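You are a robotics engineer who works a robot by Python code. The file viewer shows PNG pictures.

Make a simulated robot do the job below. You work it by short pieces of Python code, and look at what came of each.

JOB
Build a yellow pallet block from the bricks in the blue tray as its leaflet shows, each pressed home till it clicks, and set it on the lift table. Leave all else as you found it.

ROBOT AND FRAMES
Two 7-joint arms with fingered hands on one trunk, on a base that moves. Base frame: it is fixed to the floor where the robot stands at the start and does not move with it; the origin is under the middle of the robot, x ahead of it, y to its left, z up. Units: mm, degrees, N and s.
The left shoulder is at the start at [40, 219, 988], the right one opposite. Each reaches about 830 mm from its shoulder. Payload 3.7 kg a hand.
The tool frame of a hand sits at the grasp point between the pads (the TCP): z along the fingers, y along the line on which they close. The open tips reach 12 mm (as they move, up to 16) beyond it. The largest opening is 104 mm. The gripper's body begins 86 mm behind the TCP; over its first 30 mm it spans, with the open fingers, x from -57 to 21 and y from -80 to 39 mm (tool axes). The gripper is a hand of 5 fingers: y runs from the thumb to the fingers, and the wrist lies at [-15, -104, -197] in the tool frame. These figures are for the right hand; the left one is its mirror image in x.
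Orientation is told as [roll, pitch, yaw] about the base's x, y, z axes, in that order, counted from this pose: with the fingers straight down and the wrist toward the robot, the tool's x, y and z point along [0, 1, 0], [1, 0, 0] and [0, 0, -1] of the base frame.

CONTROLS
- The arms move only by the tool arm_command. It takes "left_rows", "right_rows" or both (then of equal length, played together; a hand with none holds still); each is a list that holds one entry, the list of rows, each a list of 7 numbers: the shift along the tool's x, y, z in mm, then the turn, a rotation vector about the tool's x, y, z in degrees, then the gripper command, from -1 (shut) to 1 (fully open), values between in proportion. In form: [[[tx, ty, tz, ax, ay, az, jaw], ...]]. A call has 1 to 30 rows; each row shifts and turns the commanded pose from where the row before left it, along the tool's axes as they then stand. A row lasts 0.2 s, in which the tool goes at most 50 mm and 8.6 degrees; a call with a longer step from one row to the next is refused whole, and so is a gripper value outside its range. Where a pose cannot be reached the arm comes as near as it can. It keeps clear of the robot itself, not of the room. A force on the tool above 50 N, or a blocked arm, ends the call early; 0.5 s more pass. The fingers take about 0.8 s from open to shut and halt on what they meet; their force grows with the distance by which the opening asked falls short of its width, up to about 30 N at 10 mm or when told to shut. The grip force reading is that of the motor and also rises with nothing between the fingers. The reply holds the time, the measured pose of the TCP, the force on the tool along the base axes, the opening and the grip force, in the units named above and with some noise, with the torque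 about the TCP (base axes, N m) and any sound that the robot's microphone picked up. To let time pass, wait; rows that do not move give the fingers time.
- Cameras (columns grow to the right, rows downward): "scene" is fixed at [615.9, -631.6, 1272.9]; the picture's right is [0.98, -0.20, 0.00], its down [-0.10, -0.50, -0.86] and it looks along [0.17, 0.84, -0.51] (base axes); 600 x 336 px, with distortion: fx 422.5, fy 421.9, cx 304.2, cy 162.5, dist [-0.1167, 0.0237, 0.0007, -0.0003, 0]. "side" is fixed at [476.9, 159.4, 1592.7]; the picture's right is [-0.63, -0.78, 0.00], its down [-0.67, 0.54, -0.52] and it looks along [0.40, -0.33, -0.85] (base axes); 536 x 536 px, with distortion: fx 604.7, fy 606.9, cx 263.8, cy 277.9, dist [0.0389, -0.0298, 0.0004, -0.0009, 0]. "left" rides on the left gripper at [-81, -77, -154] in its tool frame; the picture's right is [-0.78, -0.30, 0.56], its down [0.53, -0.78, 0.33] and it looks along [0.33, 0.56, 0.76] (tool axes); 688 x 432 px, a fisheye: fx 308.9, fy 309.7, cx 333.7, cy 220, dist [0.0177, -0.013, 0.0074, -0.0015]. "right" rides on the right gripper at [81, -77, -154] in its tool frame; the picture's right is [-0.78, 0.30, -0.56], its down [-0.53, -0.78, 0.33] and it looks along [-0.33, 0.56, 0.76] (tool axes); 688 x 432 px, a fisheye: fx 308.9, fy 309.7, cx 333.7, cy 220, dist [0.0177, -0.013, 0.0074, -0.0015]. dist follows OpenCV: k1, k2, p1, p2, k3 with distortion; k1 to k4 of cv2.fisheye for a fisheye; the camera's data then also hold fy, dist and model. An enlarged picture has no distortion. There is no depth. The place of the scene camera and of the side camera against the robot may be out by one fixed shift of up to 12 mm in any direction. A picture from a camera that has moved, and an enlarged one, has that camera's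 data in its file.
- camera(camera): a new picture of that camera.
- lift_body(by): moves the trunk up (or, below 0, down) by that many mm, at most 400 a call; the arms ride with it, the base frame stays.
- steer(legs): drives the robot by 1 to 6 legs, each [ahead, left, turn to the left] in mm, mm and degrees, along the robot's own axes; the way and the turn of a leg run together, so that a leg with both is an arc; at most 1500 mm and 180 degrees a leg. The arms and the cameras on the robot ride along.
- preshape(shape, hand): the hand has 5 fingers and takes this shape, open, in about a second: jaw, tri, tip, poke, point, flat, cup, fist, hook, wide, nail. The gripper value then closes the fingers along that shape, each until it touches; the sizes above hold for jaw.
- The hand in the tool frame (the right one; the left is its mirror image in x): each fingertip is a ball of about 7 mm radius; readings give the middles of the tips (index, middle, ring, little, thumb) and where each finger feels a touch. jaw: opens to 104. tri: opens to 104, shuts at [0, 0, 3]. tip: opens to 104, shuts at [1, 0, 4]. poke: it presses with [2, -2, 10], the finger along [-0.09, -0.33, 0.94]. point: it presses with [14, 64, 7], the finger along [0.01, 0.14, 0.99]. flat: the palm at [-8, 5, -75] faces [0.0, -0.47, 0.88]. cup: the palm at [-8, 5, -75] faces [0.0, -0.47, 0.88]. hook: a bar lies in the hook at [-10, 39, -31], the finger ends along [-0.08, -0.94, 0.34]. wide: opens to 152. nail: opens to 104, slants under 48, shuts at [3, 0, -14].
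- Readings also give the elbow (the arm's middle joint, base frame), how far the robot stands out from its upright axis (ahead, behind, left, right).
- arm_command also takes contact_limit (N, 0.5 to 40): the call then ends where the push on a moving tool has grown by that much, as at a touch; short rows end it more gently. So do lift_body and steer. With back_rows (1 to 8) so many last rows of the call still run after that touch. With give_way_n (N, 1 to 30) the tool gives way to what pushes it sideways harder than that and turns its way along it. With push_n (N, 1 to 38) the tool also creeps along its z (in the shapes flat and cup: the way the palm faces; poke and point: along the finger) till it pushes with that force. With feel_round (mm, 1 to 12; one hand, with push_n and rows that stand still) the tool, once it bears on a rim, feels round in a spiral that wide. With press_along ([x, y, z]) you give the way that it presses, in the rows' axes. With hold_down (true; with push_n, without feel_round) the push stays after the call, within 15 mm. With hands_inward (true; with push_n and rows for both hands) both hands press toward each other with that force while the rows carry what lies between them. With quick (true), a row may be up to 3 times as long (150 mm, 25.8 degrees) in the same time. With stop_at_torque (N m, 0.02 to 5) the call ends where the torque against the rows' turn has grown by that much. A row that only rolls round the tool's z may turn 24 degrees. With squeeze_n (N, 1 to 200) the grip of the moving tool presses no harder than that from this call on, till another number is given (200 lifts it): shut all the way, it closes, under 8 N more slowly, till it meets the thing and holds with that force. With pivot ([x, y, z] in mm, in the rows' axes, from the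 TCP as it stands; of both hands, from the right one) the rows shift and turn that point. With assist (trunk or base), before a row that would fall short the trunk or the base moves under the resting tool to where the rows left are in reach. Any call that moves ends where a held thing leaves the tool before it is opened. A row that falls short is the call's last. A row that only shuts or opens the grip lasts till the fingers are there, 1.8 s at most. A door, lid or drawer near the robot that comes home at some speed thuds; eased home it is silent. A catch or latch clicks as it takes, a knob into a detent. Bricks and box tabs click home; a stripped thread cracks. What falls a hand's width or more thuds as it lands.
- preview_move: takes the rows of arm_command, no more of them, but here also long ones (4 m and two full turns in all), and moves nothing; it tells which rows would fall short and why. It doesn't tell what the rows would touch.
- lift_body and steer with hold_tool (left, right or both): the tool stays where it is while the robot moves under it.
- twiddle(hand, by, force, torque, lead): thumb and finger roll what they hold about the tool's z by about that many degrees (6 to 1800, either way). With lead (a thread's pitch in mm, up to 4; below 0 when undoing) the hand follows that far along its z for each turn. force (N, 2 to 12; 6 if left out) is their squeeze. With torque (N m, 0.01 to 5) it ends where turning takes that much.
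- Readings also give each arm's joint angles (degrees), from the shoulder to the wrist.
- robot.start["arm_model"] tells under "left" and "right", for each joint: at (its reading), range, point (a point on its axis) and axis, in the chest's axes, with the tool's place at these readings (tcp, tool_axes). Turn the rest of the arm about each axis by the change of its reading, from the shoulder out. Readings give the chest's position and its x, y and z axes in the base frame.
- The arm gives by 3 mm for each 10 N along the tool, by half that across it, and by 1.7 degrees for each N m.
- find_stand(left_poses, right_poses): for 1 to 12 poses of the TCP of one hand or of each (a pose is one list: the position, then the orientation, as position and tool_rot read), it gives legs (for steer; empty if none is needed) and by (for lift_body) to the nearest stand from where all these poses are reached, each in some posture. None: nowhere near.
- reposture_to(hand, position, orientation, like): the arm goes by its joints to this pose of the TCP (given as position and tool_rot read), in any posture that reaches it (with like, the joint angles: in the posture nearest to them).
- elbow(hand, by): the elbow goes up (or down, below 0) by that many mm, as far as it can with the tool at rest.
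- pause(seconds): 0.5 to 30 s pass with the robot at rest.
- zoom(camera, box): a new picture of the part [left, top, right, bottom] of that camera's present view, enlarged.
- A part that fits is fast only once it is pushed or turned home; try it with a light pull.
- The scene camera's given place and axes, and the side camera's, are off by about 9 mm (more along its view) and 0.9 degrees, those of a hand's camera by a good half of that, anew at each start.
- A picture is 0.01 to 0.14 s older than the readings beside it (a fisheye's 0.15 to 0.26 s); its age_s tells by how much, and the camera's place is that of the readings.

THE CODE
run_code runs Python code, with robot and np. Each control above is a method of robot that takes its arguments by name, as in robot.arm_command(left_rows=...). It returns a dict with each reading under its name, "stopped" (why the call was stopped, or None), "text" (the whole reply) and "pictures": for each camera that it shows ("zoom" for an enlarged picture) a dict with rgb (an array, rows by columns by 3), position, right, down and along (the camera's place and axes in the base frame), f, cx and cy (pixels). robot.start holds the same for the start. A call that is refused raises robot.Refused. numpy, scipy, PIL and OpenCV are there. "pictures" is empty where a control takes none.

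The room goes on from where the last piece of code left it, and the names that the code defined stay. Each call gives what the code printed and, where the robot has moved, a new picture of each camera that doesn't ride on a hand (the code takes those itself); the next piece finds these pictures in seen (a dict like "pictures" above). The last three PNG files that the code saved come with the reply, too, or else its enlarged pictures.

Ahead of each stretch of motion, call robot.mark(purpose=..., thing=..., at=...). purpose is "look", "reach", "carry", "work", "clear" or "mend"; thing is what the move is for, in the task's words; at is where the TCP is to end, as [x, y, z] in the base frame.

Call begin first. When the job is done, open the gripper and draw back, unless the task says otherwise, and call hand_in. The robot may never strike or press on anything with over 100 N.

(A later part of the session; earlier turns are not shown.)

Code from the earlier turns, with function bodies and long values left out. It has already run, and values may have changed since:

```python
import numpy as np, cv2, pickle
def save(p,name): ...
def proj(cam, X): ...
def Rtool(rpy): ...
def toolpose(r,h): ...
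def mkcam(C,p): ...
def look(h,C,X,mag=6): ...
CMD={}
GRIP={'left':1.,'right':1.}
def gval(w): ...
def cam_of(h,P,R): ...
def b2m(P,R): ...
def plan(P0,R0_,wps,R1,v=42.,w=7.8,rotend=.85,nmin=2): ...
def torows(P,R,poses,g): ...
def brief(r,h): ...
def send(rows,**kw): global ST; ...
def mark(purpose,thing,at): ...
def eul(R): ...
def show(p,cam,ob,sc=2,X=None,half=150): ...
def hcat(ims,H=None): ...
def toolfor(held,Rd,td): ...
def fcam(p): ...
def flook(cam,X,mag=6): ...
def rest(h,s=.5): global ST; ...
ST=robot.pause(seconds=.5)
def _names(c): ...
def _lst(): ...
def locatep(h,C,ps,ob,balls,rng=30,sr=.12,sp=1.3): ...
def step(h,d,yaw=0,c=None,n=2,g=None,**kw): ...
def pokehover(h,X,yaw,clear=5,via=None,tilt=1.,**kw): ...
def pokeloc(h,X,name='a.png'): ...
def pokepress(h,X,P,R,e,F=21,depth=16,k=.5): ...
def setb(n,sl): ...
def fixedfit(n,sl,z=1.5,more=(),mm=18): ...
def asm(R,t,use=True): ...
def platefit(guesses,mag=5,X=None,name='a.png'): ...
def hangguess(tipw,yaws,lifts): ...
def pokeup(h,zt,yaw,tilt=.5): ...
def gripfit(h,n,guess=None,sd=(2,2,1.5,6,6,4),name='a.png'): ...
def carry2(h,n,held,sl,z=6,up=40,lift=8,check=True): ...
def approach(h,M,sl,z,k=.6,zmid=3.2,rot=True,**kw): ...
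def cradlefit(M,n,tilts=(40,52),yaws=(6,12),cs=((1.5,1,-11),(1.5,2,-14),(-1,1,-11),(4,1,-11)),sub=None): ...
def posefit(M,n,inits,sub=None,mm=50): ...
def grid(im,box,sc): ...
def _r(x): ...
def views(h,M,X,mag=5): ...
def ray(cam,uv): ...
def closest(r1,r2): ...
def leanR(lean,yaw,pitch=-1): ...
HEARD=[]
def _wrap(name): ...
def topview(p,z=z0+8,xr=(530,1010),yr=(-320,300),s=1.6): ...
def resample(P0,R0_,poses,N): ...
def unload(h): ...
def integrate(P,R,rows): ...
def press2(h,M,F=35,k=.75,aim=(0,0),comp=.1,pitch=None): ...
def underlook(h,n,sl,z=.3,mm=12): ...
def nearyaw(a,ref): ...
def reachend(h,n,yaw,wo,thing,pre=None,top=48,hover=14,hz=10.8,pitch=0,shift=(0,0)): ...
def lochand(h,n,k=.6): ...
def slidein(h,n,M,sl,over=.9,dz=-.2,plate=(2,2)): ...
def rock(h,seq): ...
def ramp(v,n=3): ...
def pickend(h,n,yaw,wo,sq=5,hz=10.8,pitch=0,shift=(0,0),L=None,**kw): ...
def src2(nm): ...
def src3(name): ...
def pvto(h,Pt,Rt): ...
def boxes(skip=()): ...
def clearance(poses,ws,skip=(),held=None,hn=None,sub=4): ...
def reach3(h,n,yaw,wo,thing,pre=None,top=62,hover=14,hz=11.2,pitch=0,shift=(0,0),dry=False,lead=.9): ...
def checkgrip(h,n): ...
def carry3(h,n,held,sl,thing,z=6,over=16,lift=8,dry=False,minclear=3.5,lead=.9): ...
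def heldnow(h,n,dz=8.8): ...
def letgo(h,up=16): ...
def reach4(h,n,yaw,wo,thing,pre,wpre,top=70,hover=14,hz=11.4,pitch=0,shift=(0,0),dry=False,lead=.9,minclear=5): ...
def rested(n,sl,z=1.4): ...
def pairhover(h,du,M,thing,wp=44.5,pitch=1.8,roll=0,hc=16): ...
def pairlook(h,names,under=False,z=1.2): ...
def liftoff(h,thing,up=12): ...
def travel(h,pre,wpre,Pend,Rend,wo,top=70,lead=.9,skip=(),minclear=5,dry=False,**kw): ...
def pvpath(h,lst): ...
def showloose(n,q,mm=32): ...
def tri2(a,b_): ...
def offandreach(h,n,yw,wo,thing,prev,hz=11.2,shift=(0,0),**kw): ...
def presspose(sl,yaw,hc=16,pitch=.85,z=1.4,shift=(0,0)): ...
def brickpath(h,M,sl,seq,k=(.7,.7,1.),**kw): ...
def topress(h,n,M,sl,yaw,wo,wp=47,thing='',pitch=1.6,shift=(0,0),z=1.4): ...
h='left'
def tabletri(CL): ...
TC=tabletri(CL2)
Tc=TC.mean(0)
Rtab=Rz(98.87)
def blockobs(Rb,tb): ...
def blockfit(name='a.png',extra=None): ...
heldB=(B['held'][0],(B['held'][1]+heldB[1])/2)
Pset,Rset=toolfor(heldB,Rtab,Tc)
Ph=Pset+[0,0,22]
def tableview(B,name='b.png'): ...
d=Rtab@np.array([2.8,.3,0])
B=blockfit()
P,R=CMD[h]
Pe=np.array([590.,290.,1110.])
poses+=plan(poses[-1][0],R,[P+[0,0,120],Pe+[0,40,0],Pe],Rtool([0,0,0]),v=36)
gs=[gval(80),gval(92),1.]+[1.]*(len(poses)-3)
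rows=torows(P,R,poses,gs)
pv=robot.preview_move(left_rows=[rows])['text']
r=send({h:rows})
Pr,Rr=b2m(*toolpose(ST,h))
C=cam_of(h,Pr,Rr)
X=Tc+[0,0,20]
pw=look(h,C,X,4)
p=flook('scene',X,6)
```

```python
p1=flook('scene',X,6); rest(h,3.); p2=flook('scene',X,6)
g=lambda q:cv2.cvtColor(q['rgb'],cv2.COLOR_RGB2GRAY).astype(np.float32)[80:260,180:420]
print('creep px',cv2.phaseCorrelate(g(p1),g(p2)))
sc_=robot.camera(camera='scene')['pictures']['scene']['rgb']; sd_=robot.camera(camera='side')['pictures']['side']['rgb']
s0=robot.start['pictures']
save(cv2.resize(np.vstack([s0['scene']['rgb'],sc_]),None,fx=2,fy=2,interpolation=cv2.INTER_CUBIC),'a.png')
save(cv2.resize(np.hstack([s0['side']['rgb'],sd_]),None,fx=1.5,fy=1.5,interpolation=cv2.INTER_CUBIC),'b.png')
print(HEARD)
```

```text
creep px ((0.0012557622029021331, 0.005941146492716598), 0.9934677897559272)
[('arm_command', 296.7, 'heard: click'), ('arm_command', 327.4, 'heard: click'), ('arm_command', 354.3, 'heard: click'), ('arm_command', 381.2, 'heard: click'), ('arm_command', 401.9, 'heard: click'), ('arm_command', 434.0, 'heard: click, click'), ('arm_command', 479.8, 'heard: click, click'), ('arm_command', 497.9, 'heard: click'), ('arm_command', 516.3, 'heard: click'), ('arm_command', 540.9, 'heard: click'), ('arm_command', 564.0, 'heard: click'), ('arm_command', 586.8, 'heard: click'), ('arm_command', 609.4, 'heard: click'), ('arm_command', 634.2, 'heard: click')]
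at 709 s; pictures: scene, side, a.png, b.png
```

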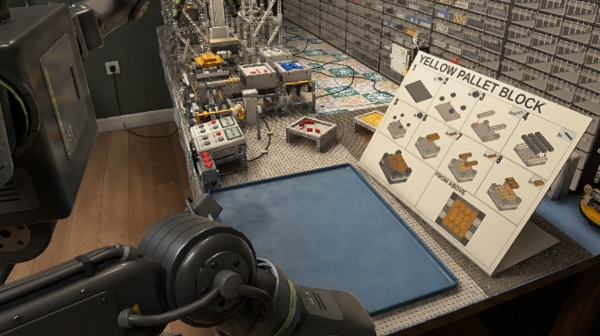

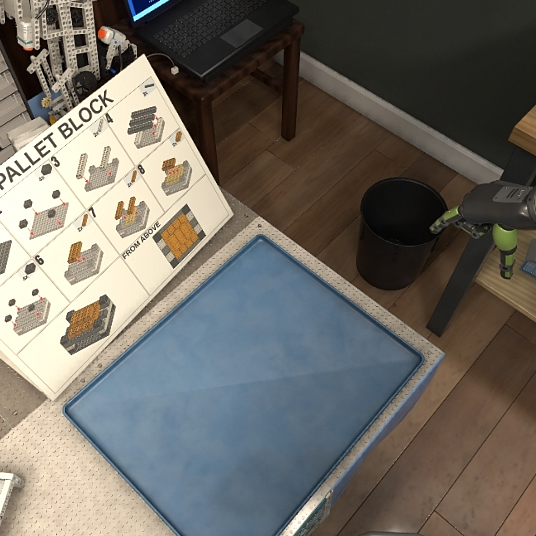

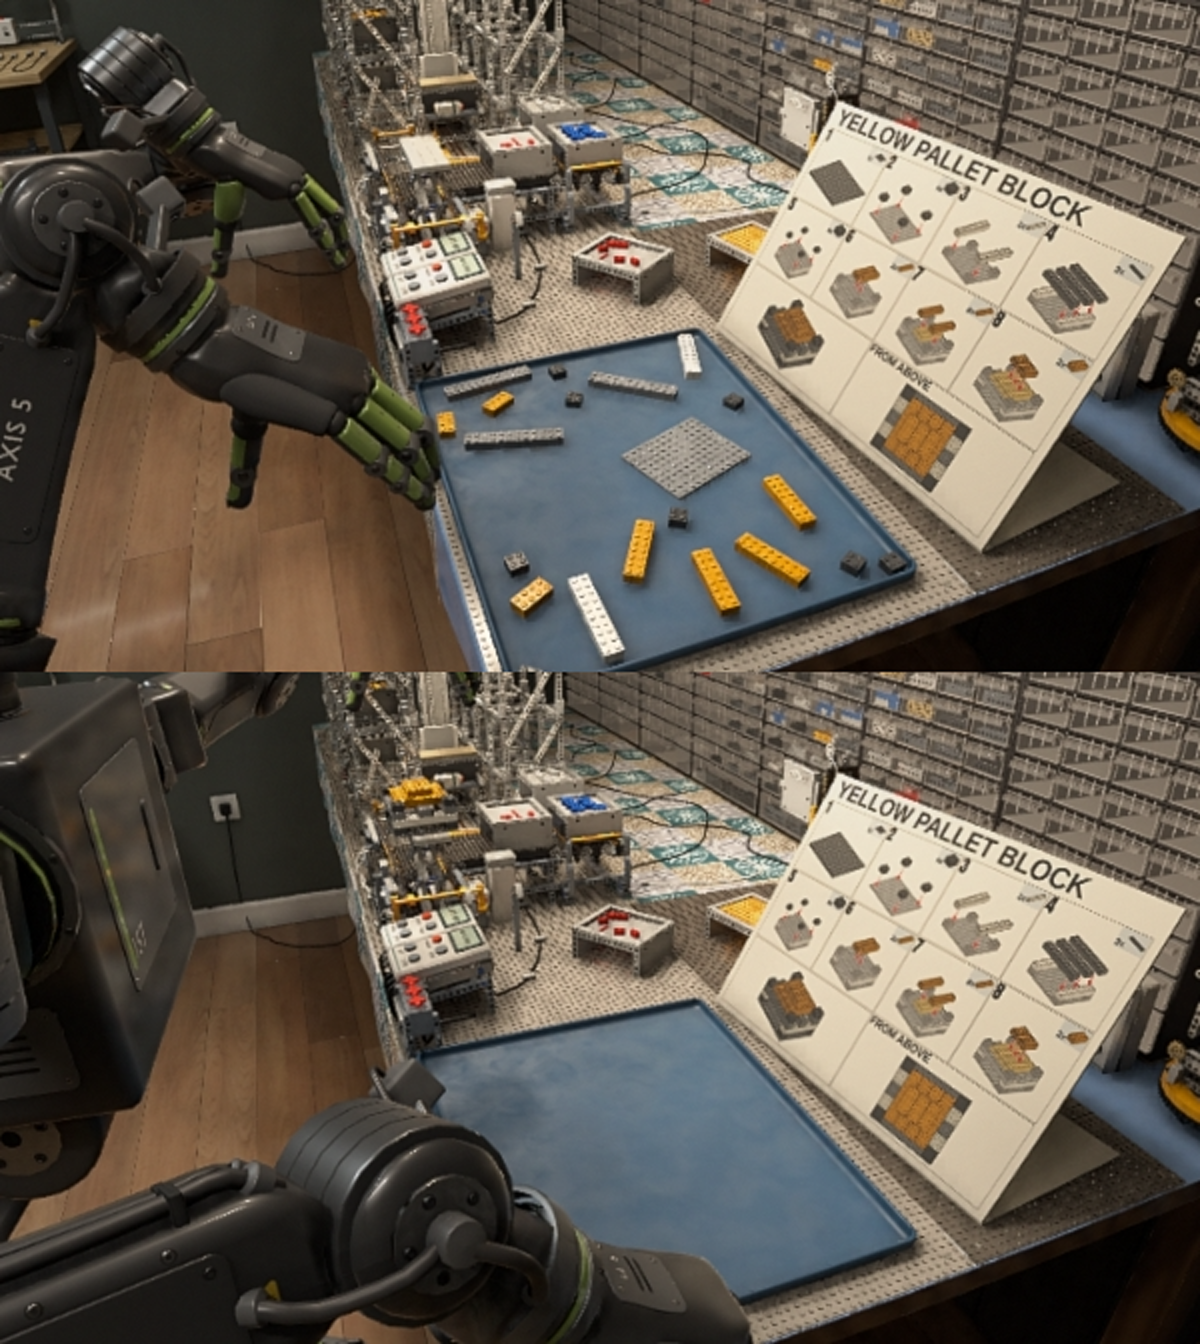

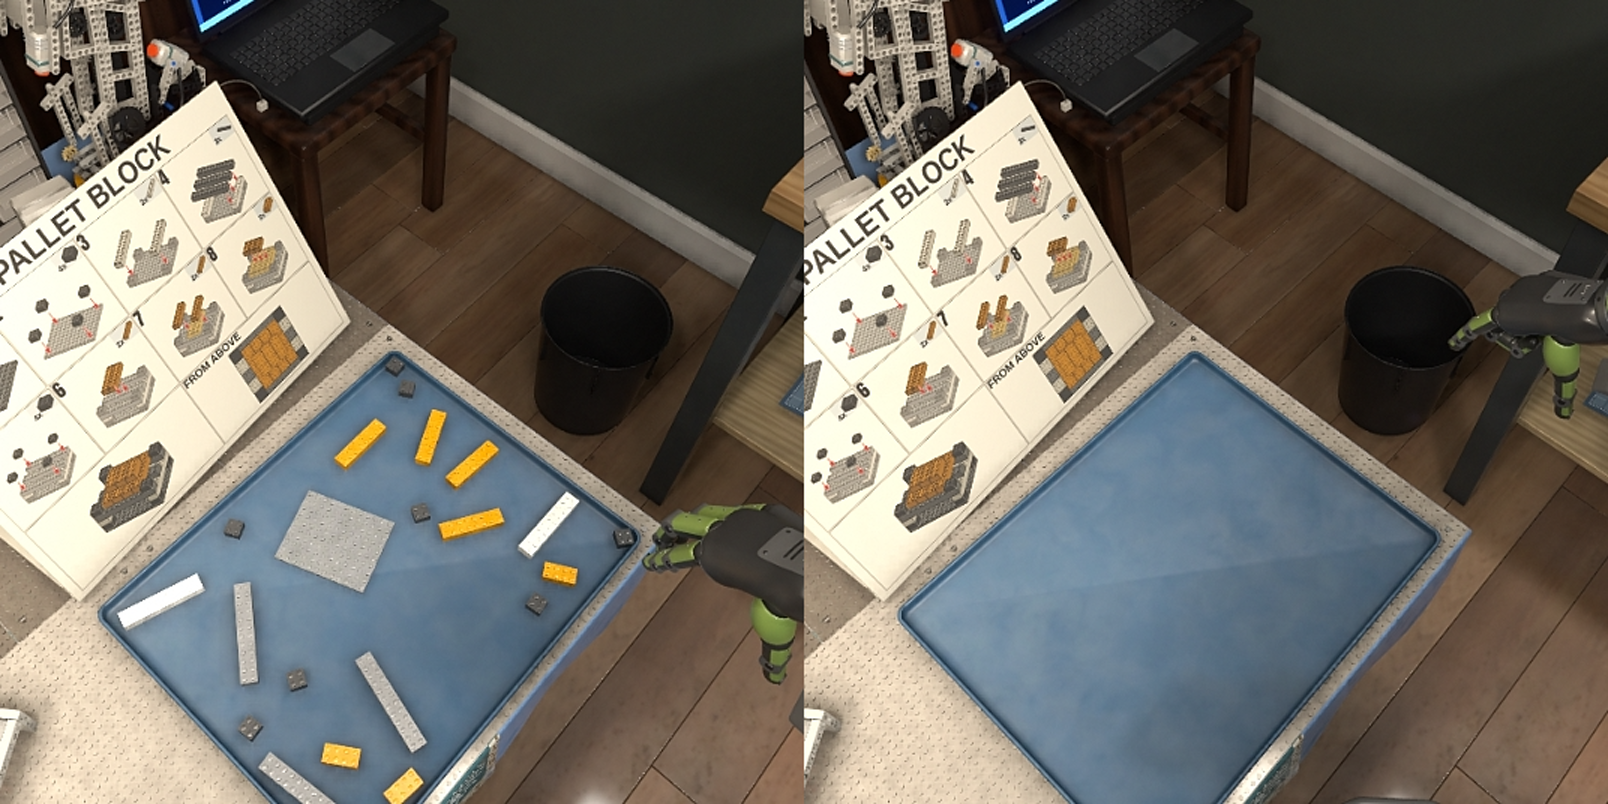

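Request:
hand_in()

```text
Handed in.
```

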